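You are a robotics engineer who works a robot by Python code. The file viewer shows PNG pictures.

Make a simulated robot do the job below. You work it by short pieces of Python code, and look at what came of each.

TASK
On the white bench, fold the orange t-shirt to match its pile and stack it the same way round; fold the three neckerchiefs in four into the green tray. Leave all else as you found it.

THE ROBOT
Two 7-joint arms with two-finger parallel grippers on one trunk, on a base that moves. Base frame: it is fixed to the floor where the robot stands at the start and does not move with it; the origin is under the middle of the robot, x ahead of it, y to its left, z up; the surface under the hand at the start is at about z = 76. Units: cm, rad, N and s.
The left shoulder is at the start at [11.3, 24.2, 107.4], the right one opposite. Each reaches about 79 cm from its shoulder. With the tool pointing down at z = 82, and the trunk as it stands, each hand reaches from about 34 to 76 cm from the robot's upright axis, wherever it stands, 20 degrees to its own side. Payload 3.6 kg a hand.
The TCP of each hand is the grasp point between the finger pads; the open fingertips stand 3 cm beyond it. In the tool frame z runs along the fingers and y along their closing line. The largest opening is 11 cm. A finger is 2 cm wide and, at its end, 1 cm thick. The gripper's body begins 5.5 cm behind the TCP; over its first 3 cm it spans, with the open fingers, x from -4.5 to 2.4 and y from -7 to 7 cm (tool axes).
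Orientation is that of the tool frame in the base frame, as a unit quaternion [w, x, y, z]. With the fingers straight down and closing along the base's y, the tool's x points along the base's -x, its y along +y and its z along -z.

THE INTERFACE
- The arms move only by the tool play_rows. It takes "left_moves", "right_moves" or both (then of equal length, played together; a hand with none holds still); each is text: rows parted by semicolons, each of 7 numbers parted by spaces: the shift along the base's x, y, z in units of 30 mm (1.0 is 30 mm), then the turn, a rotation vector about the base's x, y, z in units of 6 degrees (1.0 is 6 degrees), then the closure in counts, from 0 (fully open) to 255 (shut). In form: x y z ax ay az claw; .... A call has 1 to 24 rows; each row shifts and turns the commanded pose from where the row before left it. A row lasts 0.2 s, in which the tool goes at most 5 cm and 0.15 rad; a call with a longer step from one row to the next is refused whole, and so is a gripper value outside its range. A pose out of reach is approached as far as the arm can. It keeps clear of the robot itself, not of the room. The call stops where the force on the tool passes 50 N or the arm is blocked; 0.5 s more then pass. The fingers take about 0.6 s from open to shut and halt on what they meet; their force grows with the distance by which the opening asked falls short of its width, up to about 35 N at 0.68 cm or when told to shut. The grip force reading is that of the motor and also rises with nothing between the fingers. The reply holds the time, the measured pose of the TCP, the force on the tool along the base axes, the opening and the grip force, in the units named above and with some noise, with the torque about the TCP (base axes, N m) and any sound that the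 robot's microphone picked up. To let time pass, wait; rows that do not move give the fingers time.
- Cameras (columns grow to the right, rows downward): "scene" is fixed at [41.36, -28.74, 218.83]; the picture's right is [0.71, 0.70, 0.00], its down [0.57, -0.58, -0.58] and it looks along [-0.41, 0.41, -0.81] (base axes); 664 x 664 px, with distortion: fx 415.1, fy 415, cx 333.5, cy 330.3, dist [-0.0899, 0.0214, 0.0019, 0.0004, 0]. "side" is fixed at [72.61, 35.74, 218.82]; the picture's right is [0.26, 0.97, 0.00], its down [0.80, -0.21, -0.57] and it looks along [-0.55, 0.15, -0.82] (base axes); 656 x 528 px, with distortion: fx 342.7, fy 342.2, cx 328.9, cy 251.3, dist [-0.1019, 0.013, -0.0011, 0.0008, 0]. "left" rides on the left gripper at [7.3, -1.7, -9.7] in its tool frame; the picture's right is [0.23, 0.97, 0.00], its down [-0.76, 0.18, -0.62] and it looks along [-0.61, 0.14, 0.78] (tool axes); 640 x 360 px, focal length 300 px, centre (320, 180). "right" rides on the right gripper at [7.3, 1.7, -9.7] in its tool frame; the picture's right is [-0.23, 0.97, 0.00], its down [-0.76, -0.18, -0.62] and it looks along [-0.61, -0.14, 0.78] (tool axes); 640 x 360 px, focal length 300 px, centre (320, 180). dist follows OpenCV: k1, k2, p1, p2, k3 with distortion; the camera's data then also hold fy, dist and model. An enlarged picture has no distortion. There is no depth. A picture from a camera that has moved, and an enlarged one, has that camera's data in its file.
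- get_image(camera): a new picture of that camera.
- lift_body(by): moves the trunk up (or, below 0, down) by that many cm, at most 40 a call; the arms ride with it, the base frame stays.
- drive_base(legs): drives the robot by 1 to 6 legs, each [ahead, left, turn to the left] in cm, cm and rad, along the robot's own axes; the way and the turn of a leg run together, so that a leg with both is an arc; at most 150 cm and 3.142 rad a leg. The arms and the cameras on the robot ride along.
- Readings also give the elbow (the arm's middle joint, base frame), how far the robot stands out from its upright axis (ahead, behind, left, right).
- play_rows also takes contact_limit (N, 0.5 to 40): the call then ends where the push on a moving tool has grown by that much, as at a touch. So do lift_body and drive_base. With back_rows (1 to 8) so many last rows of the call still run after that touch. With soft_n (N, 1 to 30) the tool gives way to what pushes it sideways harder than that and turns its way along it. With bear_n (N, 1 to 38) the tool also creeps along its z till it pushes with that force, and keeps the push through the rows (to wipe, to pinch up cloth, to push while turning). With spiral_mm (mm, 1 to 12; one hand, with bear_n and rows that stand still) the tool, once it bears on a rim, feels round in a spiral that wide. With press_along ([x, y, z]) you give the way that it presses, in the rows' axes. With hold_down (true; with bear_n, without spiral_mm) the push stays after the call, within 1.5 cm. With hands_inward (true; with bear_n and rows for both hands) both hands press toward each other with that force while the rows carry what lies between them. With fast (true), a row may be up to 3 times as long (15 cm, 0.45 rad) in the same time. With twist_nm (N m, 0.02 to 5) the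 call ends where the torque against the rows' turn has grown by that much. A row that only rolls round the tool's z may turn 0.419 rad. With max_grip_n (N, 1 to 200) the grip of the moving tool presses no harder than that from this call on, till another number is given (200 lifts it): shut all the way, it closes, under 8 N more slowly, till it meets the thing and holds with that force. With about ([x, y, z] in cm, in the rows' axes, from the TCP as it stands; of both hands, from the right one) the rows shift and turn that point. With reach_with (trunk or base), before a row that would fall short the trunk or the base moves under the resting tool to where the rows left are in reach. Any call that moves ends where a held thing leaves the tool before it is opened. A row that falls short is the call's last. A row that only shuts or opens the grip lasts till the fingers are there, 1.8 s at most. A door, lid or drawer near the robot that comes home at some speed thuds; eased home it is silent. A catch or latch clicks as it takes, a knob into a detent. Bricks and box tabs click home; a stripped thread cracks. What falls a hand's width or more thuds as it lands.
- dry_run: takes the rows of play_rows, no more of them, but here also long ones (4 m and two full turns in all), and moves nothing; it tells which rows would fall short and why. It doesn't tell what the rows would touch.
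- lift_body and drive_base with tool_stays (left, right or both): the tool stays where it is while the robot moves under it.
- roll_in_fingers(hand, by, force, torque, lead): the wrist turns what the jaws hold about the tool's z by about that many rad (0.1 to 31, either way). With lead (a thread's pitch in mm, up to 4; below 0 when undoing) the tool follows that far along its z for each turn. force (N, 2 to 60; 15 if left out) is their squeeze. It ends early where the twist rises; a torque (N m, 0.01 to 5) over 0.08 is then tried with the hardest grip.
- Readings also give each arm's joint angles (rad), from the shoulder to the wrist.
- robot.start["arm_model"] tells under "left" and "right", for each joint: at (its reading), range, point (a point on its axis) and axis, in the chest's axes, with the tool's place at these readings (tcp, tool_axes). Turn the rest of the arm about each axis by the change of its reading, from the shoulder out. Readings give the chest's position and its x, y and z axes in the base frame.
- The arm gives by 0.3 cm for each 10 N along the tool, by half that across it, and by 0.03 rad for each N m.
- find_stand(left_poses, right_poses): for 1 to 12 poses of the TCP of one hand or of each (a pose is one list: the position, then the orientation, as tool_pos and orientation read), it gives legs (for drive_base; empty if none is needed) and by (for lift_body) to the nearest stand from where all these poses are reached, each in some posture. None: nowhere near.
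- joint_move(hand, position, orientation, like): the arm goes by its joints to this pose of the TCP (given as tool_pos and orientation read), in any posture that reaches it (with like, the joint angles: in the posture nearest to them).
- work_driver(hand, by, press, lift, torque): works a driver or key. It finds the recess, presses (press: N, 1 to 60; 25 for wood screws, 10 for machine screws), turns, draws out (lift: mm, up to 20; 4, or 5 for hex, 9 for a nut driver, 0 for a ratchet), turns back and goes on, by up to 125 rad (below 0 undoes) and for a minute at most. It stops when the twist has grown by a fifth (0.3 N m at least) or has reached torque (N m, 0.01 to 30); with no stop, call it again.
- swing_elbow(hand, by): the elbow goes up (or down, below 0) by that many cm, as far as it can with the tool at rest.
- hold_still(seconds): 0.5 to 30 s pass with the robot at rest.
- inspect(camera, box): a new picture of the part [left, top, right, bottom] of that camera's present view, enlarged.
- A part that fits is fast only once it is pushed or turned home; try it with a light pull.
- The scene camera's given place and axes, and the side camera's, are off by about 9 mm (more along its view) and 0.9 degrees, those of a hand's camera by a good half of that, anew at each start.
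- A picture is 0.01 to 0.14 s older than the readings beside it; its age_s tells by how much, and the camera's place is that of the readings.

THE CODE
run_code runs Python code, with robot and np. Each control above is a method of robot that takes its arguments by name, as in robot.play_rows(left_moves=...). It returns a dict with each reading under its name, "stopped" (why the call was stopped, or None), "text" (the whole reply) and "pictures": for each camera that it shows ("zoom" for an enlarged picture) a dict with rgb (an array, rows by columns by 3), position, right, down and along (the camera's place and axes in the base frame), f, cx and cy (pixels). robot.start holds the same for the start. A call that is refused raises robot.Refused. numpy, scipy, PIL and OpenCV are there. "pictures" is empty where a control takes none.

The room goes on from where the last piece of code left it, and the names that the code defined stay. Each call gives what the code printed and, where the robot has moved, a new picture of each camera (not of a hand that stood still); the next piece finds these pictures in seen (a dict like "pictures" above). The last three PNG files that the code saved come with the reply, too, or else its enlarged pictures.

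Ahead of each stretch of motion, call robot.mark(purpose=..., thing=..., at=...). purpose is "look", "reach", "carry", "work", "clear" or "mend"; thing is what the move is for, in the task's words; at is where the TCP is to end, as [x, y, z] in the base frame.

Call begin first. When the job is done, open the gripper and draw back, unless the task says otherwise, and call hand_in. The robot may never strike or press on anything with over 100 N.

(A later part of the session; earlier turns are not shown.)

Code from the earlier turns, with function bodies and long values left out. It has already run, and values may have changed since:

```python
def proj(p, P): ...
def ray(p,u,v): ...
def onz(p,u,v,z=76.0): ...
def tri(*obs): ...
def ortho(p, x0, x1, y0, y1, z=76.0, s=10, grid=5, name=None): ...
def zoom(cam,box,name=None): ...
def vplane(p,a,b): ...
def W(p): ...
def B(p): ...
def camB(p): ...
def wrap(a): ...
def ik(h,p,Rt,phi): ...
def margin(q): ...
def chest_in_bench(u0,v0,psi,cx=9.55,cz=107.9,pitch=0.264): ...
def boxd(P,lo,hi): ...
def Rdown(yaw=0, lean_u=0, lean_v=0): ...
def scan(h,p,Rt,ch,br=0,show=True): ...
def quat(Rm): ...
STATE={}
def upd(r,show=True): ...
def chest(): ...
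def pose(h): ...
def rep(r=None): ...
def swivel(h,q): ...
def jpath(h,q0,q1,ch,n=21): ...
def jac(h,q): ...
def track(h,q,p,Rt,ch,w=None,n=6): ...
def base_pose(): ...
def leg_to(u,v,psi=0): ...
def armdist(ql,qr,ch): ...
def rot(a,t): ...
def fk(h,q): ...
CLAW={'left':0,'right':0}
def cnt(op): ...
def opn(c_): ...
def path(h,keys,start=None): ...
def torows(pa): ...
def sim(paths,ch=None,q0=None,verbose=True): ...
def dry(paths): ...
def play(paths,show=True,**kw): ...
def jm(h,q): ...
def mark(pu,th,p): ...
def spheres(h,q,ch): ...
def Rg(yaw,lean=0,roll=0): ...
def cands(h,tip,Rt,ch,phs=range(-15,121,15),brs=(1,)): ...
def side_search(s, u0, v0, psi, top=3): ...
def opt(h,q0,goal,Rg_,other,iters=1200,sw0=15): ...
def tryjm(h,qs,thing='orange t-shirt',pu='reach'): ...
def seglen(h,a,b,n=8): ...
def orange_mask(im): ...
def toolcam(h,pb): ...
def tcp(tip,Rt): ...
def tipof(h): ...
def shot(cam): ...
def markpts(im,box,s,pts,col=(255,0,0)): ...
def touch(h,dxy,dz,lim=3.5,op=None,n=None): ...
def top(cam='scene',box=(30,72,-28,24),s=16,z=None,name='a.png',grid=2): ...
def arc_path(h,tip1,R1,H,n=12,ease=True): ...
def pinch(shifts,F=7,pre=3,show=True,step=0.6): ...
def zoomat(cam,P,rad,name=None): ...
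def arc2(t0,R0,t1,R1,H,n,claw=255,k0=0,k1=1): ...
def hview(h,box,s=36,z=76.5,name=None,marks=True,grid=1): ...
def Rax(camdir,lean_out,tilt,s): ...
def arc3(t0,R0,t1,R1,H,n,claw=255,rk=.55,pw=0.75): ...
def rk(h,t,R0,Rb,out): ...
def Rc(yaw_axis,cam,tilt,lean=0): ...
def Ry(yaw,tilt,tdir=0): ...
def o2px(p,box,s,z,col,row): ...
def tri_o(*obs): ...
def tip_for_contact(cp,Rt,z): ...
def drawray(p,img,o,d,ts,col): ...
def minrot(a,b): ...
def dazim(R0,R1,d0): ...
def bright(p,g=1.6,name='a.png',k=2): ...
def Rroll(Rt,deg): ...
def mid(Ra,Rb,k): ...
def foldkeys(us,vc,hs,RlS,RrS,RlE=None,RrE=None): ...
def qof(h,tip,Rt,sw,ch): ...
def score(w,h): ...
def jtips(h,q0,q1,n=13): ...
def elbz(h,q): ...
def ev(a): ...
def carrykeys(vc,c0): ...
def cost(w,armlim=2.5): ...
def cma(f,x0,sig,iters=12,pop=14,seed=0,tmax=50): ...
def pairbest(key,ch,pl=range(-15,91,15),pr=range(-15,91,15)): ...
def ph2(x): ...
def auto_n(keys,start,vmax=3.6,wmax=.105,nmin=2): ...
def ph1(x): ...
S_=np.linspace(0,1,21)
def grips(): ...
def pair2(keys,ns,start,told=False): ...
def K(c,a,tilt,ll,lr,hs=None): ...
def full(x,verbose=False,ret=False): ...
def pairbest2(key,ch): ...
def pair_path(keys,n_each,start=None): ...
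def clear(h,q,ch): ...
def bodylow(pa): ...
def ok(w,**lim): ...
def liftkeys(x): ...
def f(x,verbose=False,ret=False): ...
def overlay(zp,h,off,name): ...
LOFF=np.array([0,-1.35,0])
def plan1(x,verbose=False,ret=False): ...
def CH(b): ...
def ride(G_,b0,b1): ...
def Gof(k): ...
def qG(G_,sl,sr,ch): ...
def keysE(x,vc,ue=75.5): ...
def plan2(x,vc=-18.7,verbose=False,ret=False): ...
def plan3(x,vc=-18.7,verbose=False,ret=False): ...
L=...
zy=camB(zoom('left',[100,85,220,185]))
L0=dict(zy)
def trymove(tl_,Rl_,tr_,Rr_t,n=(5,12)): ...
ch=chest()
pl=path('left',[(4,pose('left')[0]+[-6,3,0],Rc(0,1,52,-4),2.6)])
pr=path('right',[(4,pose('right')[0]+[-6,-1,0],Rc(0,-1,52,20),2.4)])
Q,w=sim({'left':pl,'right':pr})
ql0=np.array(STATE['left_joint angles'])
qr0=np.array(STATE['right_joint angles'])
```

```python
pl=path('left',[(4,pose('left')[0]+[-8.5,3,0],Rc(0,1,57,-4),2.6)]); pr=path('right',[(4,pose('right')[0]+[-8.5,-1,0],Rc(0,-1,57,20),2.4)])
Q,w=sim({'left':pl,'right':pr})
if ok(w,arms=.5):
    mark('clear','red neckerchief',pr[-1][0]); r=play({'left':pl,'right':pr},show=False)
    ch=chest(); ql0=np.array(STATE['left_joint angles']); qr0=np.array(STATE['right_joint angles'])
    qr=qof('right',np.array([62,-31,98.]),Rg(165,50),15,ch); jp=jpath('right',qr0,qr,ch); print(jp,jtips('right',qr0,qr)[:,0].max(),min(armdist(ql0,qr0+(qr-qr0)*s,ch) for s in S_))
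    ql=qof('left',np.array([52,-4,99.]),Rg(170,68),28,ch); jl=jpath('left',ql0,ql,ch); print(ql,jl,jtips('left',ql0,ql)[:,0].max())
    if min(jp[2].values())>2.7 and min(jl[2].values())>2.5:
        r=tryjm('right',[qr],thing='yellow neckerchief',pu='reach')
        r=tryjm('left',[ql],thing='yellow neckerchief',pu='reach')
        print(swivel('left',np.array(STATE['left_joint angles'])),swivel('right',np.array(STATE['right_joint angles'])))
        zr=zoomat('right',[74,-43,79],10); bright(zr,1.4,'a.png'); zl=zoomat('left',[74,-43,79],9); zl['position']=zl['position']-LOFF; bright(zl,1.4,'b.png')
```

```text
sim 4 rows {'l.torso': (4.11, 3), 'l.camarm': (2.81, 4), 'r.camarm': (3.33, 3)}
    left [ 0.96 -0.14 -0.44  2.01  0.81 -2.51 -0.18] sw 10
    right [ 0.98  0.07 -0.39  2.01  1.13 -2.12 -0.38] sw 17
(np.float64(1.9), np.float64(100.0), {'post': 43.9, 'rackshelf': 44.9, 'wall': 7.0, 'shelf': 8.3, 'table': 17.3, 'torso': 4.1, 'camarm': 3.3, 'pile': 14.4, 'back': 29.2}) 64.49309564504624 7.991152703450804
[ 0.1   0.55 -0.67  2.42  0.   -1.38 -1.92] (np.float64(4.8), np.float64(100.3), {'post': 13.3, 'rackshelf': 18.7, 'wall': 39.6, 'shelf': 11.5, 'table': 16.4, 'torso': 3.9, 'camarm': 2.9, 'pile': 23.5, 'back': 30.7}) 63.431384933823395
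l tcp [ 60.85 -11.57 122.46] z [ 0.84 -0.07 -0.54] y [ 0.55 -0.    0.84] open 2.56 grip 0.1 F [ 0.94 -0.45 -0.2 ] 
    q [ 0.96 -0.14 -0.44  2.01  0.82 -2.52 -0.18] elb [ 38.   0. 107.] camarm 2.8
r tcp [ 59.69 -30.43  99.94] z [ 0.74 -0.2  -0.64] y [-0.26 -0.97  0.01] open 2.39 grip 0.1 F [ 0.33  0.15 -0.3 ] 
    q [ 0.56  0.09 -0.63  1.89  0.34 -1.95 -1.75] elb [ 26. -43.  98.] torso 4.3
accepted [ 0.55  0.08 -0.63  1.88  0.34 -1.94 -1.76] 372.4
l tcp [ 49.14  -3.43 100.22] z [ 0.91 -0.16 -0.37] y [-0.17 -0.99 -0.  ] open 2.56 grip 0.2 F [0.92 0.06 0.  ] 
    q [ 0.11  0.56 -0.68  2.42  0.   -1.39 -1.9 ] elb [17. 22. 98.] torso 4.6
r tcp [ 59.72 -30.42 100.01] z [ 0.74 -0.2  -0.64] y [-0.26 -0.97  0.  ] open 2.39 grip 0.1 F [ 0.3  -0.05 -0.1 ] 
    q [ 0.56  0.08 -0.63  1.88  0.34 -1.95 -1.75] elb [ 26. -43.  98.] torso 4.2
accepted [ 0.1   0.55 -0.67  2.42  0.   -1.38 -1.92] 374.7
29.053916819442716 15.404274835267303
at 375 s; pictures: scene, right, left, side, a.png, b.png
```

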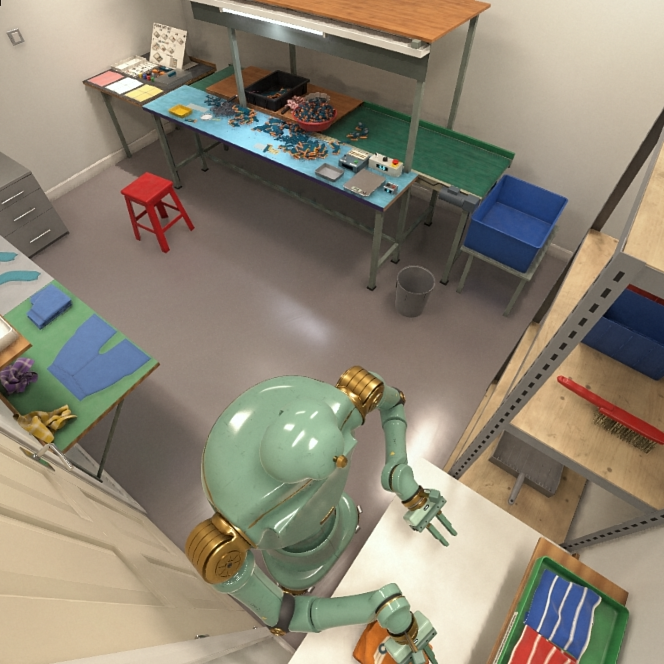

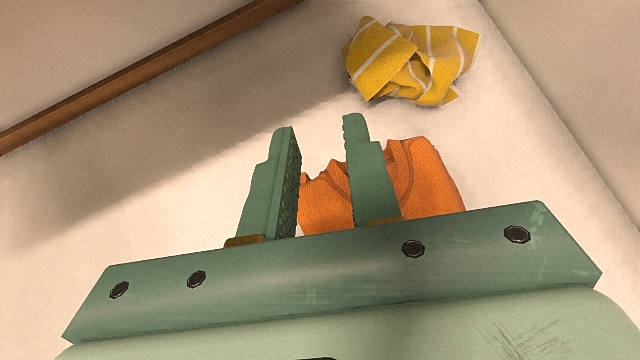

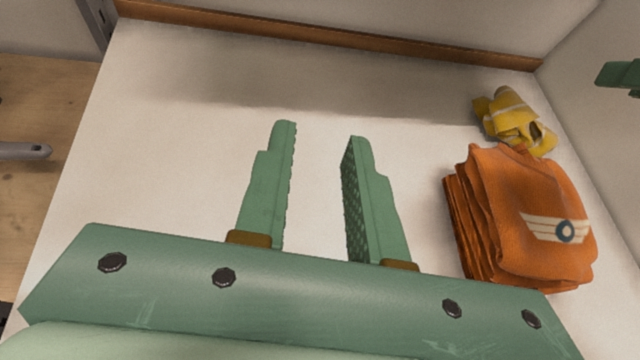

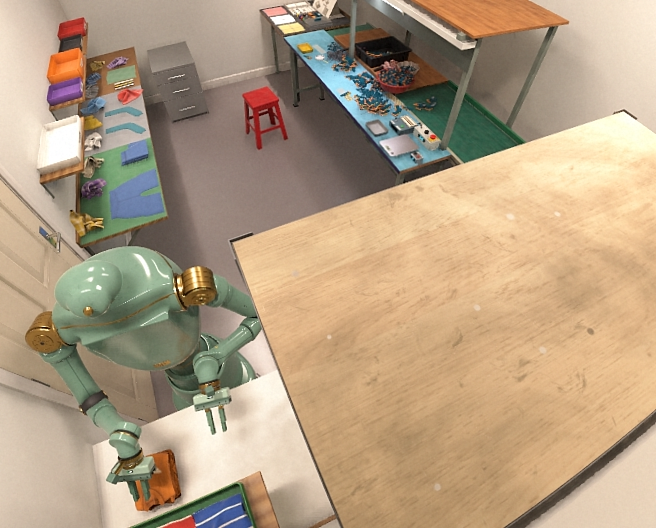

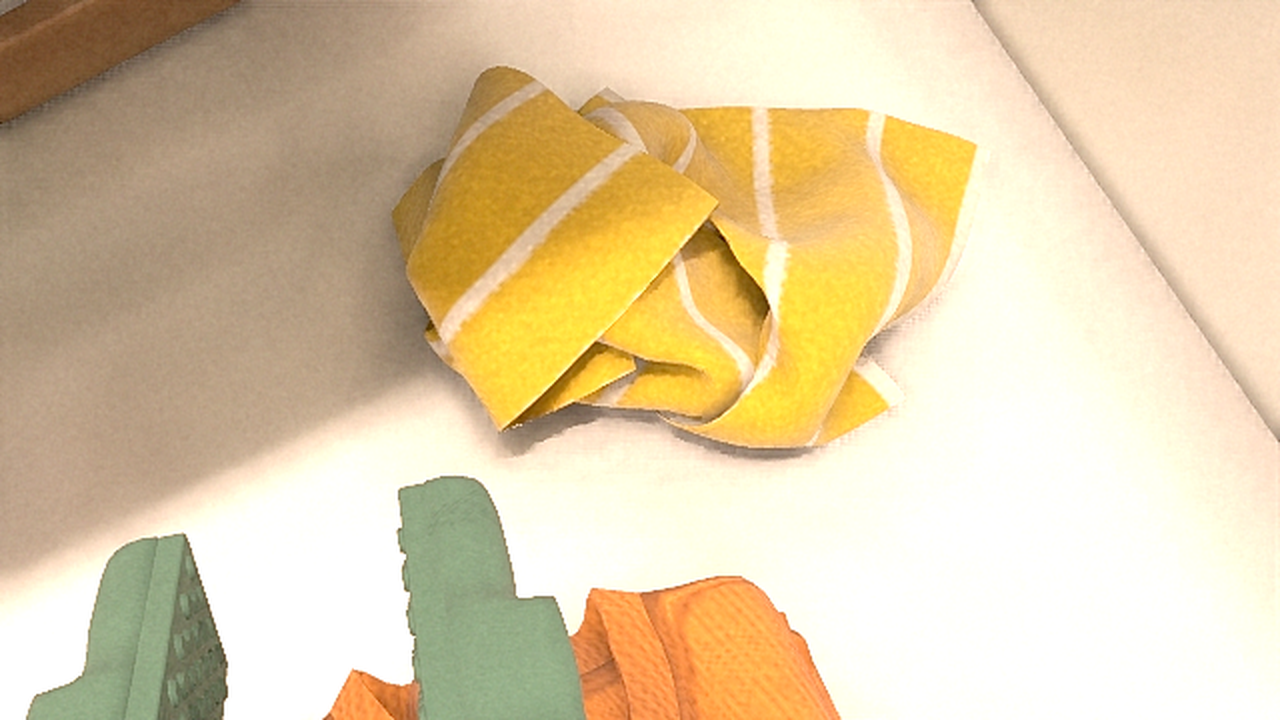

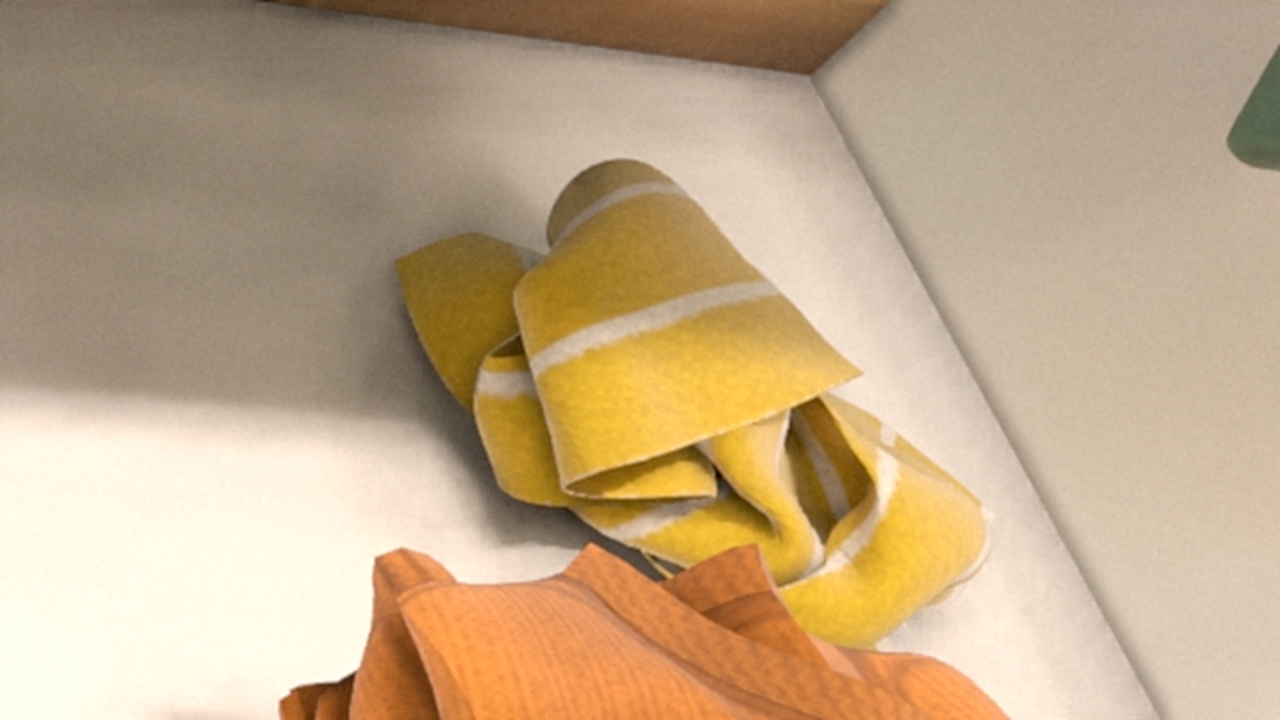

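```python
def T3(*o): 
    X,e=tri(*[(p,a/2,b/2) for p,a,b in o]); return X.round(2),e
print('top corner',T3((zr,718,203),(zl,862,374),(L0,655,480)))
print('fold of C',T3((zr,503,428),(zl,563,489),(L0,487,200)))
print('s7 on B',T3((zr,640,147),(zl,773,288),(L0,762,428)))
print('s7 left',T3((zr,445,338),(zl,533,368),(L0,632,185)))
print('s6 on B',T3((zr,540,85),(zl,682,190),(L0,875,362)))
print('far corner',T3((zr,391,212),(zl,396,262),(L0,865,118)))
print('wall corner',T3((zr,985,146),(zl,992,514),(L0,645,628)))
print('near corner',T3((zr,903,400),(L0,378,523)))
print('under lip',T3((zr,716,222),(zl,822,397)))
print('s2 lip',T3((zr,778,243),(zl,886,455),(L0,590,500)))
print('pile collar',T3((zr,594,590),(zl,757,547),(L0,192,315)),T3((zr,355,672),(zl,591,543),(L0,148,100)))
z2=zoomat('right',[72.5,-45,80],4); bright(z2,1.2,'a.png'); z3=zoomat('left',[72.5,-46,80],4); bright(z3,1.3,'b.png')
```

```text
top corner (array([ 72.3 , -44.27,  81.62]), [0.42, 0.6, 0.24])
fold of C (array([ 70.4 , -37.37,  78.93]), [0.51, 0.55, 0.19])
s7 on B (array([ 75.03, -43.44,  81.34]), [0.3, 0.47, 0.19])
s7 left (array([ 73.24, -36.94,  79.83]), [0.41, 0.53, 0.23])
s6 on B (array([ 77.92, -41.95,  81.51]), [0.28, 0.46, 0.21])
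far corner (array([ 79.65, -37.86,  76.69]), [0.34, 0.56, 0.26])
wall corner (array([ 72.47, -53.4 ,  76.95]), [0.65, 0.78, 0.21])
near corner (array([ 67.  , -47.34,  77.3 ]), [0.28, 0.28])
under lip (array([ 72.34, -44.4 ,  80.66]), [0.44, 0.44])
s2 lip (array([ 71.05, -45.55,  80.37]), [0.54, 0.68, 0.25])
pile collar (array([ 64.41, -36.24,  83.51]), [0.36, 0.4, 0.42]) (array([ 64.42, -30.92,  84.31]), [0.39, 0.43, 0.21])
at 375 s; pictures: a.png, b.png
```

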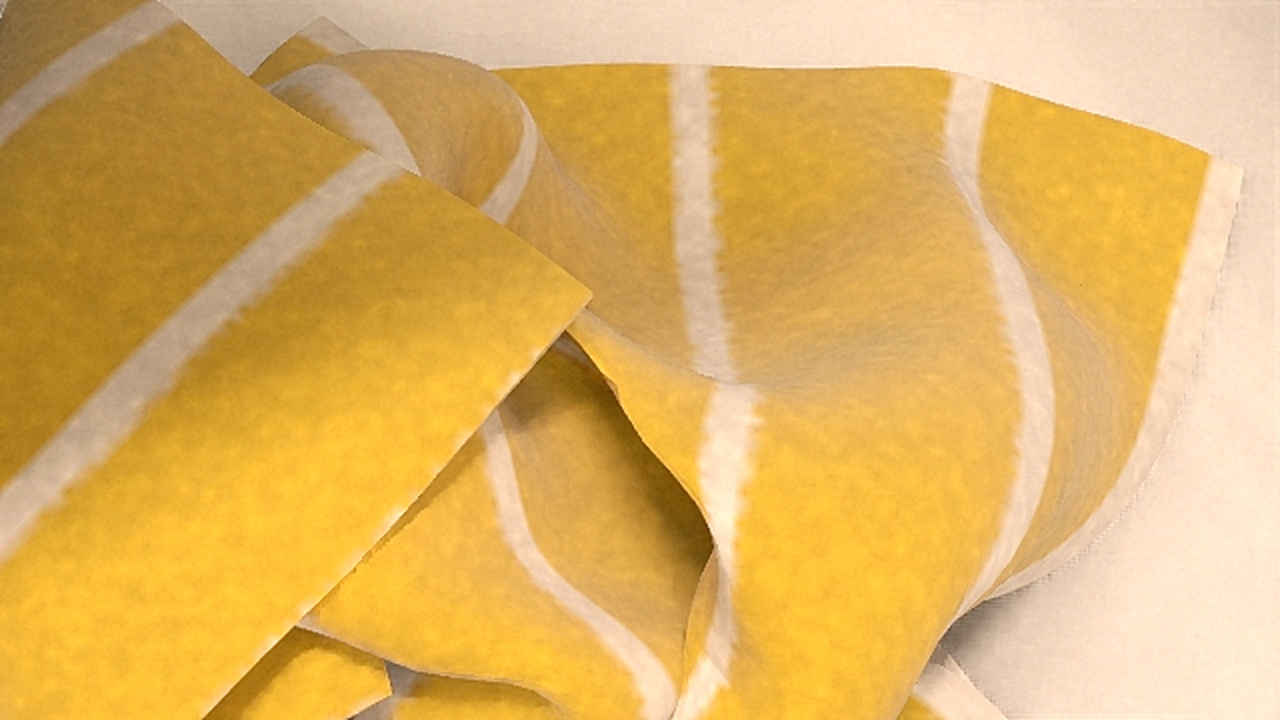

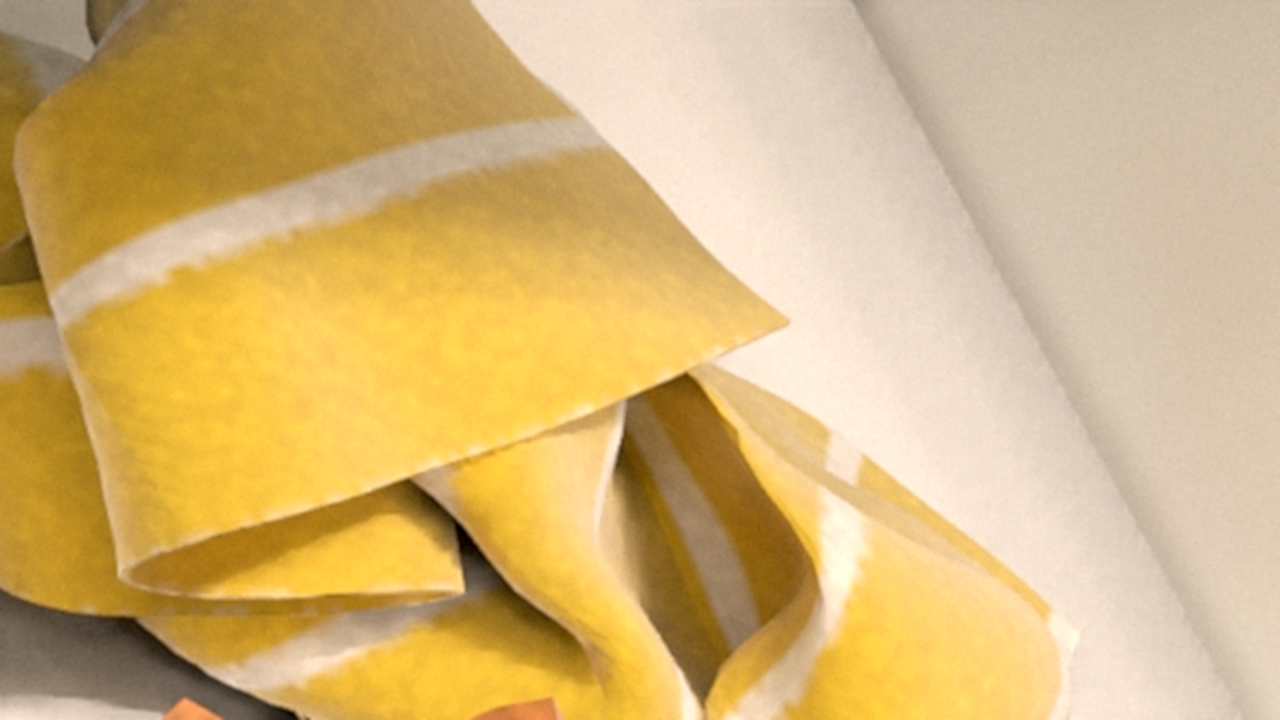

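```python
pr=shot('right'); zr2=zoomat('right',[72,-51,77],7.5); 
ortho(zr2,64,82,-59,-41,z=76.6,s=44,grid=1,name='a.png'); ortho(L0,64,82,-59,-41,z=76.6,s=44,grid=1,name='b.png')
print('s1 end',T3((zr,878,114),(L0,735,555)),'s2 end',T3((zr,760,108),(L0,795,468)))
print([onz(zr,x_/2,y_/2,76.2).round(1) for x_,y_ in[(975,2),(1130,230),(1278,432)]],[onz(L0,x_/2,y_/2,76.2).round(1) for x_,y_ in[(480,717),(895,620)]])
```

```text
s1 end (array([ 75.23, -51.02,  77.29]), [0.12, 0.12]) s2 end (array([ 77.14, -48.39,  77.2 ]), [0.11, 0.11])
[array([ 77.8, -55.8,  76.2]), array([ 69.2, -55.7,  76.2]), array([ 62.3, -55.9,  76.2])] [array([ 68.1, -55.7,  76.2]), array([ 79.9, -56.1,  76.2])]
at 375 s; pictures: a.png, b.png
```

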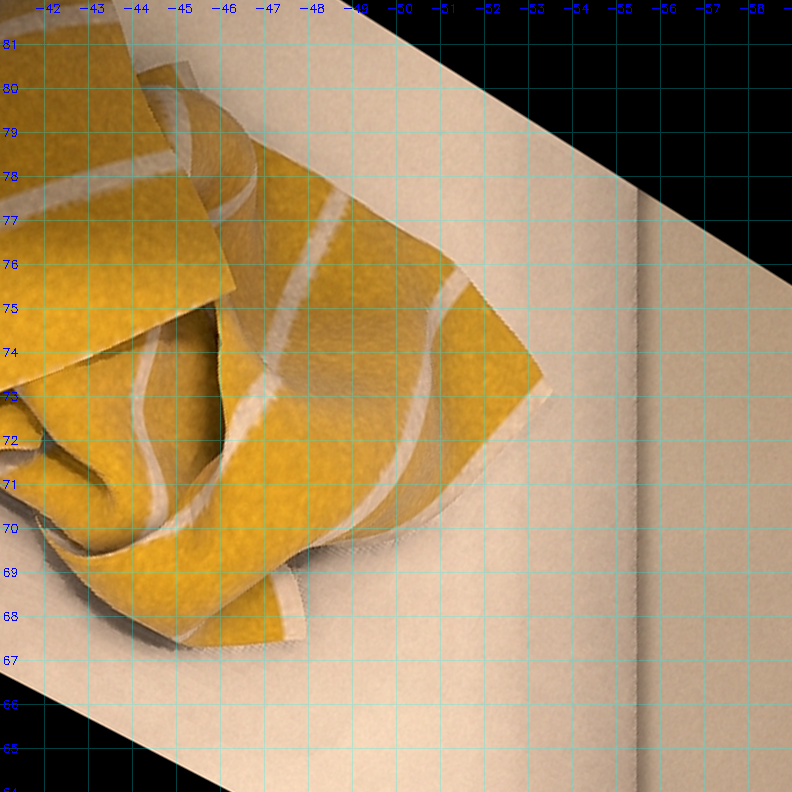

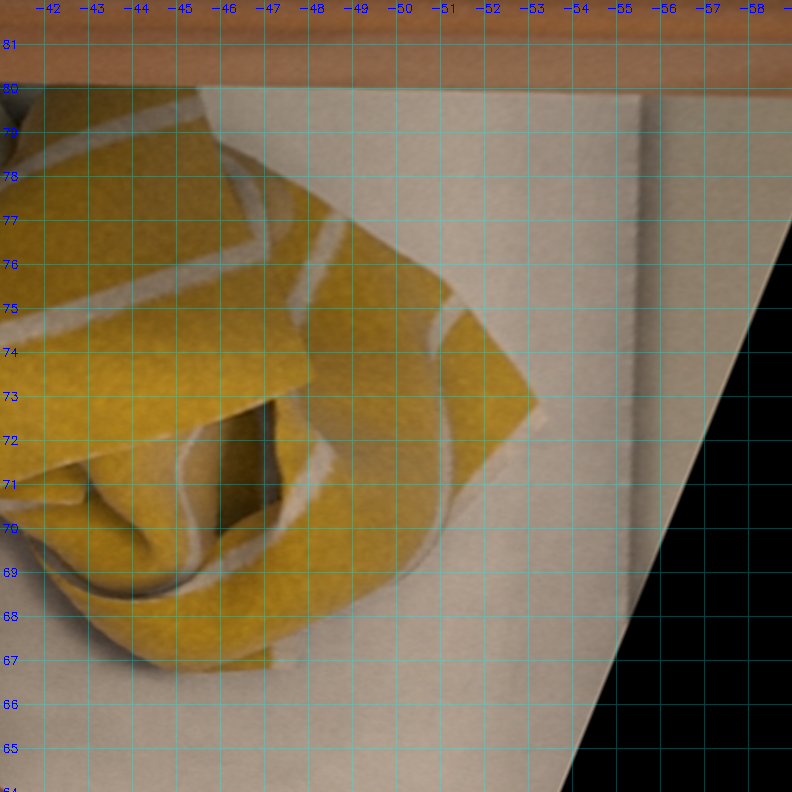

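```python
cp=[73.0,-51.3]; res=[]
for b in[(u,v,p) for u in(9,11,12.5) for v in(-16,-13,-10) for p in(0,.1,.2,.3)]:
    ch=CH(b)
    for yaw in(0,10,20):
        for lean in(-20,-28,-35):
            Rt=Rc(yaw,1,0,lean); tip=tip_for_contact(cp,Rt,76.5)
            for sw in (10,30,50,70):
                q=qof('right',tip,Rt,sw,ch)
                if q is None or margin(q)<.15 or q[3]<.65: continue
                d=clear('right',q,ch); d['table']+=3; d['camarm']+=1; k=min(d,key=d.get); res.append((round(d[k],1),k,b,yaw,lean,sw,q))
res.sort(key=lambda t:-t[0])
for r_ in res[:14]: print(r_)
print()
for r_ in [r_ for r_ in res if r_[2][0]<=11 and r_[2][2]<=.2][:10]: print(r_)
```

```text
(np.float64(4.1), 'wall', (11, -16, 0.3), 0, -28, 10, array([ 0.7 ,  0.27,  0.23,  0.84,  0.14, -1.78,  2.12]))
(np.float64(4.1), 'wall', (11, -16, 0.3), 0, -28, 30, array([ 0.69,  0.4 , -0.09,  0.84,  0.47, -1.83,  2.29]))
(np.float64(4.1), 'wall', (11, -13, 0.3), 0, -28, 10, array([ 0.71,  0.3 ,  0.29,  0.81,  0.11, -1.72,  2.04]))
(np.float64(4.1), 'wall', (11, -13, 0.3), 0, -28, 30, array([ 0.69,  0.43, -0.03,  0.81,  0.43, -1.77,  2.2 ]))
(np.float64(4.1), 'wall', (11, -13, 0.3), 0, -28, 50, array([ 0.72,  0.56, -0.37,  0.81,  0.74, -1.76,  2.34]))
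(np.float64(4.1), 'wall', (11, -10, 0.3), 0, -28, 10, array([ 0.72,  0.34,  0.34,  0.75,  0.07, -1.65,  1.97]))
(np.float64(4.1), 'wall', (11, -10, 0.3), 0, -28, 30, array([ 0.7 ,  0.46,  0.02,  0.75,  0.39, -1.7 ,  2.12]))
(np.float64(4.1), 'wall', (11, -10, 0.3), 0, -28, 50, array([ 0.72,  0.58, -0.32,  0.75,  0.69, -1.7 ,  2.25]))
(np.float64(4.1), 'wall', (11, -10, 0.3), 0, -28, 70, array([ 0.79,  0.69, -0.69,  0.75,  0.97, -1.64,  2.35]))
(np.float64(4.1), 'wall', (12.5, -16, 0.2), 0, -28, 10, array([ 0.76,  0.21,  0.1 ,  0.78,  0.16, -1.77,  2.15]))
(np.float64(4.1), 'wall', (12.5, -16, 0.2), 0, -28, 30, array([ 0.77,  0.34, -0.23,  0.78,  0.49, -1.81,  2.31]))
(np.float64(4.1), 'wall', (12.5, -16, 0.3), 0, -28, 10, array([ 0.63,  0.25,  0.25,  0.97,  0.17, -1.84,  2.13]))
(np.float64(4.1), 'wall', (12.5, -16, 0.3), 0, -28, 30, array([ 0.61,  0.4 , -0.06,  0.97,  0.5 , -1.9 ,  2.32]))
(np.float64(4.1), 'wall', (12.5, -13, 0.2), 0, -28, 10, array([ 0.76,  0.24,  0.15,  0.75,  0.12, -1.71,  2.08]))

(np.float64(4.0), 'wall', (11, -16, 0.2), 10, -28, 10, array([ 0.75,  0.21,  0.1 ,  0.79,  0.12, -1.66,  1.95]))
(np.float64(4.0), 'wall', (11, -16, 0.2), 10, -28, 30, array([ 0.76,  0.34, -0.22,  0.79,  0.43, -1.71,  2.1 ]))
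(np.float64(4.0), 'wall', (11, -13, 0.2), 10, -28, 10, array([ 0.76,  0.24,  0.16,  0.76,  0.09, -1.61,  1.87]))
(np.float64(4.0), 'wall', (11, -13, 0.2), 10, -28, 30, array([ 0.76,  0.37, -0.17,  0.76,  0.4 , -1.65,  2.02]))
(np.float64(4.0), 'wall', (11, -13, 0.2), 10, -28, 50, array([ 0.8 ,  0.49, -0.51,  0.76,  0.69, -1.64,  2.16]))
(np.float64(4.0), 'wall', (11, -10, 0.2), 10, -28, 10, array([ 0.77,  0.28,  0.21,  0.71,  0.06, -1.54,  1.8 ]))
(np.float64(4.0), 'wall', (11, -10, 0.2), 10, -28, 30, array([ 0.77,  0.4 , -0.12,  0.71,  0.37, -1.58,  1.94]))
(np.float64(4.0), 'wall', (11, -10, 0.2), 10, -28, 50, array([ 0.8 ,  0.51, -0.46,  0.71,  0.66, -1.58,  2.07]))
(np.float64(4.0), 'wall', (11, -10, 0.2), 10, -28, 70, array([ 0.89,  0.6 , -0.84,  0.71,  0.93, -1.52,  2.17]))
(np.float64(3.6), 'pile', (11, -16, 0.2), 10, -35, 10, array([ 0.74,  0.18,  0.06,  0.77, -0.01, -1.64,  2.02]))
at 375 s; pictures: none, as the robot has not moved
```

```python
bp=base_pose(); bY=(11.8,-16,.16); chY=CH(bY)
q_now={h:np.array(STATE[h+'_joint angles']) for h in('left','right')}
for s in(.33,.66,1):
    b=np.array(bp)+(np.array(bY)-np.array(bp))*s; ch=CH(b); print({h:sorted([(round(float(v),1),k) for k,v in clear(h,q_now[h],ch).items()])[:3] for h in q_now})
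Gr=ride((tipof('left'),tipof('right'),pose('left')[1],pose('right')[1]),bp,bY); print(Gr[0],Gr[1])
RY=Rc(8,1,0,-28); tY=tip_for_contact(cp,RY,76.5); print(tY,RY[:,2],RY[:,1],RY[:,0])
Rpre=Rc(8,1,8,-26); tpre=tY+[-0.5,2.2,7.0]
st=(tcp(Gr[1],Gr[3]),Gr[3],CLAW['right'])
pa=path('right',[(13,tcp(tpre,Rpre),Rpre,2.3),(4,tcp(tY+[0,0,.7],RY),RY,2.3)],start=st)
Q,w=sim({'right':pa},ch=chY,q0=q_now); print(ok(w))
for sw in(15,30,45):
    qp=qof('right',tpre,Rpre,sw,chY); print(sw,qp,jpath('right',q_now['right'],qp,chY))
```

```text
{'left': [(4.6, 'torso'), (8.5, 'camarm'), (14.9, 'post')], 'right': [(4.2, 'torso'), (7.7, 'camarm'), (7.7, 'shelf')]}
{'left': [(4.6, 'torso'), (8.5, 'camarm'), (12.2, 'post')], 'right': [(4.2, 'torso'), (5.3, 'shelf'), (7.7, 'camarm')]}
{'left': [(4.6, 'torso'), (8.5, 'camarm'), (9.6, 'post')], 'right': [(3.1, 'shelf'), (4.2, 'torso'), (7.7, 'camarm')]}
[53.45  6.33 99.1 ] [ 69.3  -17.85  98.08]
[ 73.12 -52.17  76.97] [ 0.07 -0.46 -0.88] [0.99 0.14 0.  ] [-0.12  0.87 -0.47]
sim 17 rows {'r.wall': (-4.39, 9), 'r.shelf': (-3.76, 11), 'r.pile': (4.68, 17), 'r.jl': (-0.92, 17), 'r.turn': (-0.0, 13)}
    right [ 0.91  0.49 -0.86  0.79  0.93 -1.69 -3.92] sw 63
NOT OK {'r.wall': (-4.39, 9), 'r.shelf': (-3.76, 11), 'r.jl': (-0.92, 17), 'r.turn': (-0.0, 13)}
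False
15 [ 0.62  0.23 -0.01  1.27  0.42 -2.    2.16] (np.float64(3.5), np.float64(86.7), {'post': 34.7, 'rackshelf': 35.8, 'wall': 5.6, 'shelf': -3.0, 'table': 13.9, 'torso': 4.2, 'camarm': 1.2, 'pile': 5.9, 'back': 12.6})
30 [ 0.64  0.38 -0.23  1.27  0.66 -2.03  2.34] (np.float64(3.2), np.float64(86.7), {'post': 34.7, 'rackshelf': 35.8, 'wall': 3.2, 'shelf': -2.3, 'table': 13.9, 'torso': 4.2, 'camarm': 1.1, 'pile': 5.3, 'back': 12.6})
45 [ 0.7   0.52 -0.47  1.27  0.86 -2.01  2.48] (np.float64(3.7), np.float64(86.7), {'post': 34.7, 'rackshelf': 35.8, 'wall': -0.1, 'shelf': -1.9, 'table': 13.9, 'torso': 4.2, 'camarm': 1.2, 'pile': 4.9, 'back': 12.6})
at 375 s; pictures: none, as the robot has not moved
```

```python
for tilt,ln,off in[(35,-24,[-1,2.5,8]),(42,-22,[-1.5,3,9]),(30,-26,[-.5,2,6.5])]:
    Rpre=Rc(8,1,tilt,ln); tpre=tY+off
    for sw in(5,15,25):
        qp=qof('right',tpre,Rpre,sw,chY); jp=jpath('right',q_now['right'],qp,chY); print(tilt,sw,qp,jp[:2],{k:v for k,v in jp[2].items() if v<6})
        Rm=Rc(8,1,tilt*.4,-28)
        pa=path('right',[(4,tcp(tY+[-.2,.7,3.0],Rm),Rm,2.3),(3,tcp(tY+[0,0,.7],RY),RY,2.3)],start=(tcp(tpre,Rpre),Rpre,CLAW['right']))
        Q,w=sim({'right':pa},ch=chY,q0={'left':q_now['left'],'right':qp})
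```

```text
35 5 [ 0.32  0.08  0.22  1.66  0.14 -1.47  1.93] (np.float64(3.6), np.float64(87.3)) {'wall': 4.8, 'shelf': -1.2, 'torso': 4.2, 'camarm': 3.0, 'pile': 4.4}
sim 7 rows {'r.wall': (4.05, 7), 'r.shelf': (3.09, 3), 'r.torso': (4.7, 1), 'r.pile': (3.85, 3)}
    right [ 0.78  0.14  0.17  0.79  0.02 -1.67  1.94] sw 2
35 15 [ 0.3   0.2   0.1   1.66  0.23 -1.51  2.08] (np.float64(2.8), np.float64(87.3)) {'wall': 4.8, 'shelf': -0.2, 'torso': 4.2, 'camarm': 2.9, 'pile': 4.4}
sim 7 rows {'r.wall': (4.05, 7), 'r.shelf': (3.09, 3), 'r.pile': (3.85, 3)}
    right [ 0.77  0.2   0.02  0.79  0.17 -1.71  2.02] sw 12
35 25 [ 0.3   0.33 -0.02  1.66  0.31 -1.54  2.23] (np.float64(2.6), np.float64(87.3)) {'wall': 2.7, 'shelf': 0.5, 'torso': 4.2, 'camarm': 2.8, 'pile': 4.1}
sim 7 rows {'r.wall': (3.23, 1), 'r.shelf': (3.09, 3), 'r.pile': (3.85, 3)}
    right [ 0.78  0.26 -0.13  0.79  0.32 -1.73  2.09] sw 21
42 5 [ 0.24  0.06  0.25  1.75  0.15 -1.34  1.88] (np.float64(3.4), np.float64(88.1)) {'wall': 4.7, 'shelf': -1.1, 'torso': 3.8, 'camarm': 3.2, 'pile': 4.3}
sim 7 rows {'r.wall': (4.05, 7), 'r.shelf': (3.62, 4), 'r.torso': (4.1, 1), 'r.pile': (3.41, 3)}
    right [ 0.78  0.12  0.21  0.79 -0.02 -1.66  1.92] sw 0
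42 15 [ 0.22  0.19  0.13  1.75  0.21 -1.38  2.05] (np.float64(2.8), np.float64(88.1)) {'wall': 4.7, 'shelf': -0.1, 'torso': 4.2, 'camarm': 3.1, 'pile': 4.3}
sim 7 rows {'r.wall': (4.05, 7), 'r.shelf': (3.62, 4), 'r.pile': (3.41, 3)}
    right [ 0.77  0.18  0.06  0.79  0.13 -1.7   2.  ] sw 9
42 25 [ 0.21  0.32  0.02  1.75  0.27 -1.4   2.2 ] (np.float64(2.6), np.float64(88.1)) {'wall': 2.4, 'shelf': 0.7, 'torso': 4.2, 'camarm': 3.0, 'pile': 4.1}
sim 7 rows {'r.wall': (3.07, 1), 'r.shelf': (3.61, 4), 'r.pile': (3.41, 3)}
    right [ 0.77  0.24 -0.09  0.79  0.28 -1.73  2.07] sw 18
30 5 [ 0.38  0.09  0.2   1.55  0.1  -1.51  1.95] (np.float64(3.9), np.float64(85.9)) {'wall': 4.8, 'shelf': -1.2, 'torso': 4.2, 'camarm': 2.9, 'pile': 3.9}
sim 7 rows {'r.wall': (4.05, 7), 'r.shelf': (2.72, 3), 'r.pile': (3.89, 1)}
    right [ 0.78  0.14  0.16  0.79  0.03 -1.68  1.95] sw 3
30 15 [ 0.36  0.21  0.07  1.55  0.2  -1.56  2.1 ] (np.float64(3.0), np.float64(85.9)) {'wall': 4.8, 'shelf': -0.2, 'torso': 4.2, 'camarm': 2.8, 'pile': 3.7}
sim 7 rows {'r.wall': (4.05, 7), 'r.shelf': (2.72, 3), 'r.pile': (3.89, 1)}
    right [ 0.77  0.2   0.01  0.79  0.18 -1.71  2.02] sw 12
30 25 [ 0.36  0.33 -0.06  1.55  0.31 -1.59  2.24] (np.float64(2.7), np.float64(85.9)) {'wall': 3.1, 'shelf': 0.6, 'torso': 4.2, 'camarm': 2.7, 'pile': 3.3}
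sim 7 rows {'r.wall': (3.63, 1), 'r.shelf': (2.72, 3), 'r.pile': (3.89, 1)}
    right [ 0.78  0.26 -0.14  0.79  0.34 -1.73  2.1 ] sw 22
at 375 s; pictures: none, as the robot has not moved
```

```python
ch=chest()
def simstay(h,q,b0,b1,n=10):
    c,A=CH(b0); t,Rt,_,_=fk(h,q); p=c+A@t; Rb=A@Rt; worst={}
    for s in np.linspace(0,1,n+1)[1:]:
        chs=CH(np.array(b0)+(np.array(b1)-np.array(b0))*s); q=track(h,q,p,Rb,chs,n=3)
        for k,v in clear(h,q,chs).items(): worst[k]=min(worst.get(k,1e9),round(float(v),1))
    return q,{k:v for k,v in worst.items() if v<6}
for tilt,ln,off in[(35,-24,[-1,2.5,8]),(42,-22,[-1.5,3,9]),(40,-20,[-2,4,10])]:
    Rpre=Rc(8,1,tilt,ln); tpre=tY+off
    for sw in(5,15,25):
        qp=qof('right',tpre,Rpre,sw,ch)
        if qp is None: print('none'); continue
        jp=jpath('right',q_now['right'],qp,ch); q2,w2=simstay('right',qp,bp,bY); print(tilt,sw,qp,jp[:2],{k:v for k,v in jp[2].items() if v<6},'| stay',q2,round(swivel('right',q2)),w2)
print(jtips('right',q_now['right'],qp,9).round(1).tolist())
```

```text
35 5 [ 0.71  0.03 -0.1   1.08  0.04 -1.26  2.01] (np.float64(2.6), np.float64(87.3)) {'wall': 4.8, 'shelf': 2.7, 'torso': 4.2, 'camarm': 3.3, 'pile': 4.4} | stay [ 0.31  0.15  0.16  1.65  0.19 -1.48  2.01] 11 {'wall': 4.5, 'shelf': 5.5, 'torso': 5.3, 'pile': 4.5}
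35 15 [ 0.72  0.11 -0.26  1.08  0.15 -1.29  2.12] (np.float64(2.0), np.float64(87.3)) {'wall': 4.8, 'shelf': 3.3, 'torso': 4.2, 'camarm': 3.2, 'pile': 4.4} | stay [ 0.29  0.29  0.02  1.65  0.28 -1.52  2.18] 22 {'wall': 3.6, 'shelf': 5.5, 'pile': 4.5}
35 25 [ 0.75  0.2  -0.41  1.08  0.26 -1.31  2.23] (np.float64(2.1), np.float64(87.3)) {'wall': 3.2, 'shelf': 3.9, 'torso': 4.2, 'camarm': 3.2, 'pile': 4.4} | stay [ 0.3   0.44 -0.13  1.65  0.38 -1.55  2.35] 34 {'wall': -0.3, 'shelf': 5.5, 'pile': 4.5}
42 5 [ 0.61  0.04 -0.09  1.23  0.05 -1.18  1.98] (np.float64(2.2), np.float64(88.1)) {'wall': 4.7, 'shelf': 3.5, 'torso': 4.2, 'camarm': 3.5, 'pile': 4.3} | stay [ 0.22  0.16  0.17  1.74  0.19 -1.36  2.  ] 13 {'wall': 4.4, 'torso': 4.9, 'pile': 4.4}
42 15 [ 0.63  0.14 -0.24  1.23  0.14 -1.21  2.11] (np.float64(1.8), np.float64(88.1)) {'wall': 4.6, 'shelf': 4.1, 'torso': 4.2, 'camarm': 3.4, 'pile': 4.3} | stay [ 0.21  0.31  0.04  1.74  0.26 -1.39  2.18] 24 {'wall': 2.7, 'pile': 4.4}
42 25 [ 0.66  0.23 -0.39  1.23  0.22 -1.22  2.24] (np.float64(1.9), np.float64(88.1)) {'wall': 2.2, 'shelf': 4.6, 'torso': 4.2, 'camarm': 3.3, 'pile': 4.3} | stay [ 0.21  0.46 -0.11  1.74  0.33 -1.41  2.37] 36 {'wall': -1.3, 'pile': 4.4}
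40 5 [ 0.61  0.04 -0.09  1.28  0.14 -1.28  1.98] (np.float64(2.0), np.float64(89.2)) {'wall': 5.4, 'shelf': 3.7, 'torso': 4.2, 'camarm': 3.3, 'pile': 4.8} | stay [ 0.24  0.16  0.17  1.79  0.27 -1.47  2.  ] 12 {'wall': 5.1, 'torso': 4.9, 'pile': 4.9}
40 15 [ 0.63  0.14 -0.24  1.28  0.23 -1.31  2.1 ] (np.float64(1.5), np.float64(89.2)) {'wall': 4.6, 'shelf': 4.2, 'torso': 4.2, 'camarm': 3.2, 'pile': 4.8} | stay [ 0.22  0.31  0.04  1.79  0.35 -1.49  2.18] 23 {'wall': 2.8, 'pile': 4.9}
40 25 [ 0.66  0.24 -0.39  1.28  0.32 -1.32  2.23] (np.float64(1.7), np.float64(89.2)) {'wall': 2.0, 'shelf': 4.6, 'torso': 4.2, 'camarm': 3.2, 'pile': 4.8} | stay [ 0.23  0.47 -0.11  1.79  0.42 -1.5   2.36] 36 {'wall': -1.4, 'pile': 4.9}
[[61.9, -30.9, 98.1], [63.4, -32.5, 96.5], [64.9, -34.3, 95.0], [66.3, -36.3, 93.5], [67.5, -38.4, 92.1], [68.6, -40.7, 90.7], [69.6, -43.1, 89.4], [70.4, -45.6, 88.2], [71.1, -48.2, 87.1]]
at 375 s; pictures: none, as the robot has not moved
```

```python
Rpre=Rc(8,1,40,-20); tpre=tY+[-2,4,10]; bY=(12,-14,.17); chY=CH(bY)
qp=qof('right',tpre,Rpre,6,ch); print(simstay('right',qp,bp,bY),sorted([(round(float(v),1),k) for k,v in clear('left',q_now['left'],chY).items()])[:3])
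r=tryjm('right',[qp],thing='yellow neckerchief',pu='reach')
qr=np.array(STATE['right_joint angles']); q2,w2=simstay('right',qr,bp,bY); print(swivel('right',qr),swivel('right',q2),w2)
if r and not r['stopped'] and min(w2.values())>3.5:
    r=upd(robot.drive_base(legs=[leg_to(*bY)],tool_stays='right')); print(base_pose(),swivel('right',np.array(STATE['right_joint angles'])),chest()[0],CH(base_pose())[0])
pr=hview('right',(64,82,-59,-41),s=44,z=76.6,name='a.png'); bright(pr,1.3,'b.png')
```

```text
(array([ 0.21,  0.21,  0.2 ,  1.79,  0.33, -1.46,  2.  ]), {'wall': 5.1, 'torso': 5.1, 'pile': 4.9}) [(4.6, 'torso'), (7.3, 'post'), (8.5, 'camarm')]
l tcp [ 49.17  -3.43 100.19] z [ 0.91 -0.16 -0.37] y [-0.17 -0.99 -0.  ] open 2.56 grip 0.0 F [ 0.9  -0.04 -0.1 ] 
    q [ 0.11  0.56 -0.68  2.42  0.   -1.39 -1.9 ] elb [17. 22. 98.] torso 4.6
r tcp [ 69.16 -47.37  89.22] z [ 0.64 -0.25 -0.72] y [0.76 0.11 0.64] open 2.39 grip 0.0 F [ 0.1  -0.02 -0.2 ] 
    q [ 0.61  0.01 -0.05  1.29  0.12 -1.28  1.93] elb [ 28. -42.  99.] torso 4.4
accepted [ 0.62  0.05 -0.11  1.28  0.15 -1.28  1.99] 378.6
1.7303463002065536 11.486729607787632 {'wall': 5.1, 'torso': 4.4, 'pile': 5.0}
l tcp [ 50.66   8.46 100.19] z [ 0.93  0.05 -0.37] y [ 0.06 -1.   -0.  ] open 2.56 grip 0.1 F [ 0.81 -0.03 -0.4 ] 
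    q [ 0.11  0.56 -0.68  2.42  0.   -1.39 -1.9 ] elb [13. 26. 98.] torso 4.6
r tcp [ 68.93 -47.52  89.22] z [ 0.64 -0.26 -0.72] y [0.76 0.1  0.64] open 2.39 grip 0.0 F [ 0.33  0.15 -0.2 ] 
    q [ 0.22  0.15  0.24  1.8   0.3  -1.46  1.93] elb [ 29. -41.  95.] pile 4.9
(np.float64(12.206006097813713), np.float64(-13.642181465591728), np.float64(0.17017503806851603)) 12.112847879062212 [ 15.4  -13.25 125.09] [ 15.82 -13.02 124.95]
at 381 s; pictures: scene, right, left, side, a.png, b.png
```

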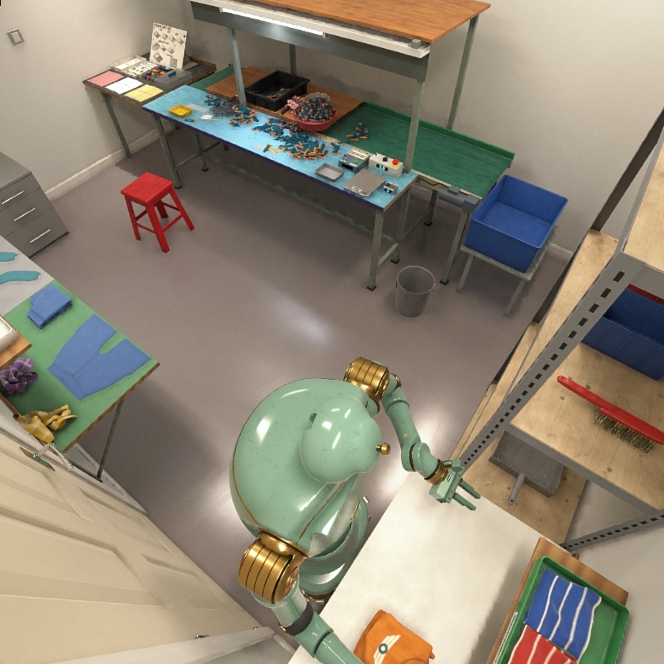

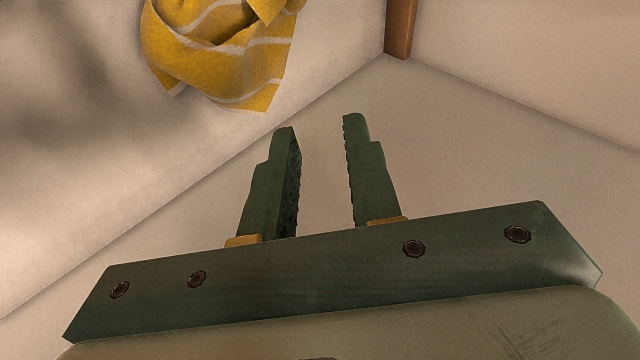

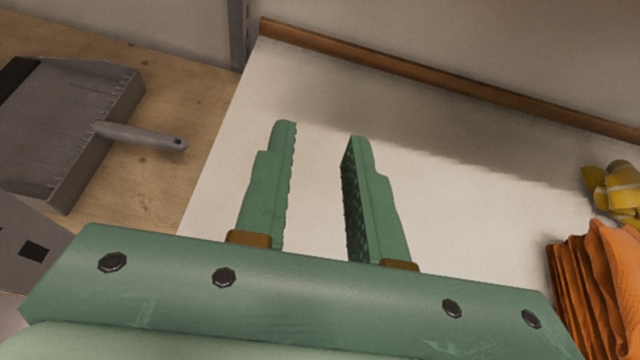

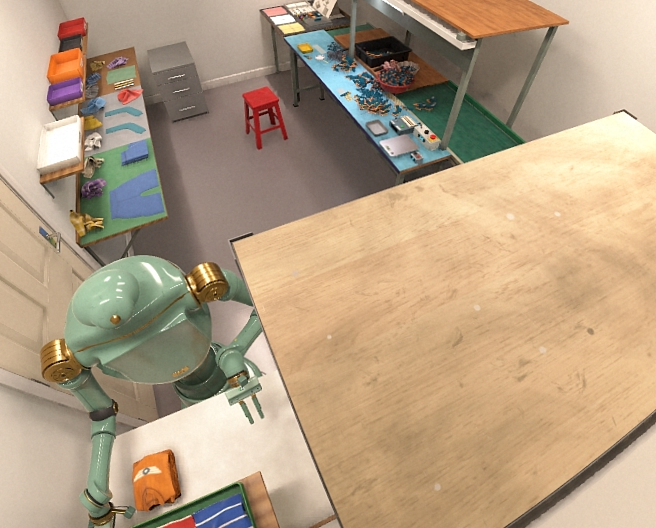

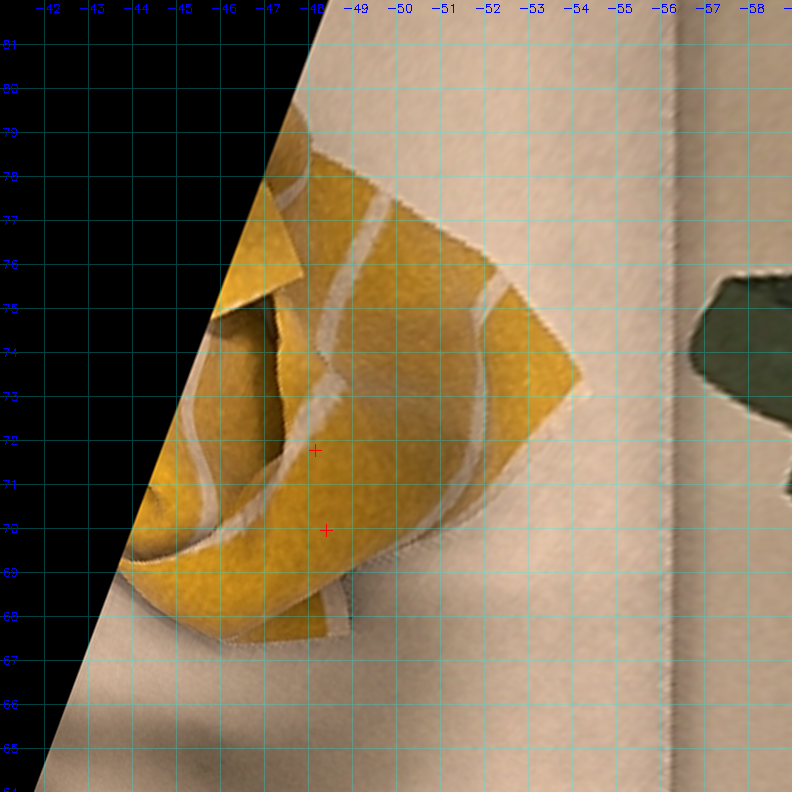

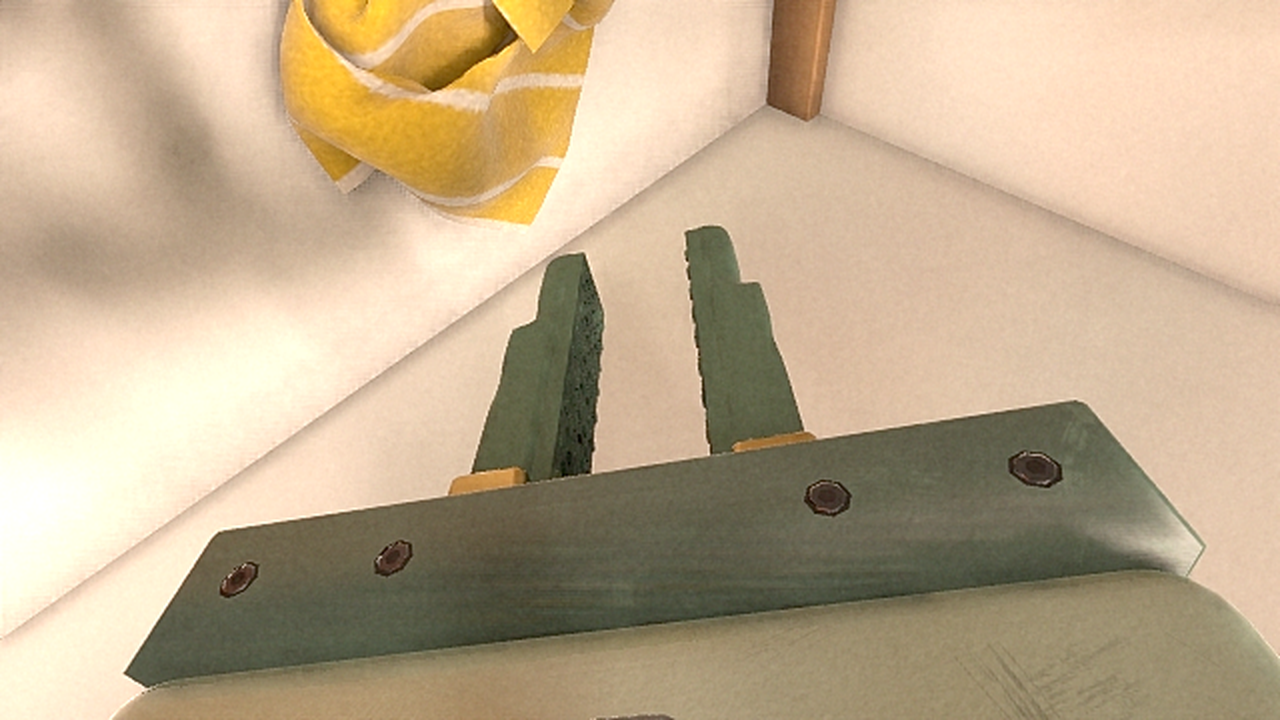

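```python
cp=[73.0,-51.9]; RY=Rc(8,1,0,-28); tY=tip_for_contact(cp,RY,76.5); Rm=Rc(8,1,10,-28)
pa=path('right',[(6,tcp(tY+[-.2,.5,3.0],Rm),Rm,2.4)]); pb=path('right',[(3,tcp(tY+[0,0,.7],RY),RY,2.4)],start=pa[-1])
Q,w=sim({'right':pa}); Q2,w2=sim({'right':pb},q0=Q)
if ok(w,shelf=1.5):
    mark('reach','yellow neckerchief',tcp(tY,RY)); r=play({'right':pa})
    pr=hview('right',(64,82,-59,-41),s=44,z=76.6,name='a.png'); bright(pr,1.3,'b.png')
```

```text
sim 6 rows {'r.wall': (3.67, 6), 'r.shelf': (2.11, 5), 'r.pile': (4.33, 5)}
    right [ 0.59  0.2   0.16  1.14  0.16 -1.68  1.95] sw 10
sim 3 rows {'r.wall': (3.45, 3), 'r.shelf': (3.31, 1), 'r.pile': (4.84, 1)}
    right [ 0.77  0.23  0.1   0.77  0.12 -1.66  1.94] sw 11
   right joints allow a turn about the tool's z of : [1.745, -5.585]
l tcp [ 50.68   8.46 100.18] z [ 0.93  0.05 -0.37] y [ 0.06 -1.   -0.  ] open 2.56 grip 0.1 F [ 0.79 -0.13 -0.2 ] 
    q [ 0.11  0.56 -0.68  2.42  0.   -1.39 -1.9 ] elb [13. 26. 98.] torso 4.6
r tcp [ 72.3  -50.96  82.55] z [ 0.22 -0.44 -0.87] y [0.98 0.13 0.17] open 2.39 grip 0.1 F [ 0.28 -0.15 -0.3 ] 
    q [ 0.59  0.19  0.18  1.14  0.14 -1.68  1.93] elb [ 39. -40.  99.] shelf 2.7
at 383 s; pictures: scene, right, side, a.png, b.png
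```

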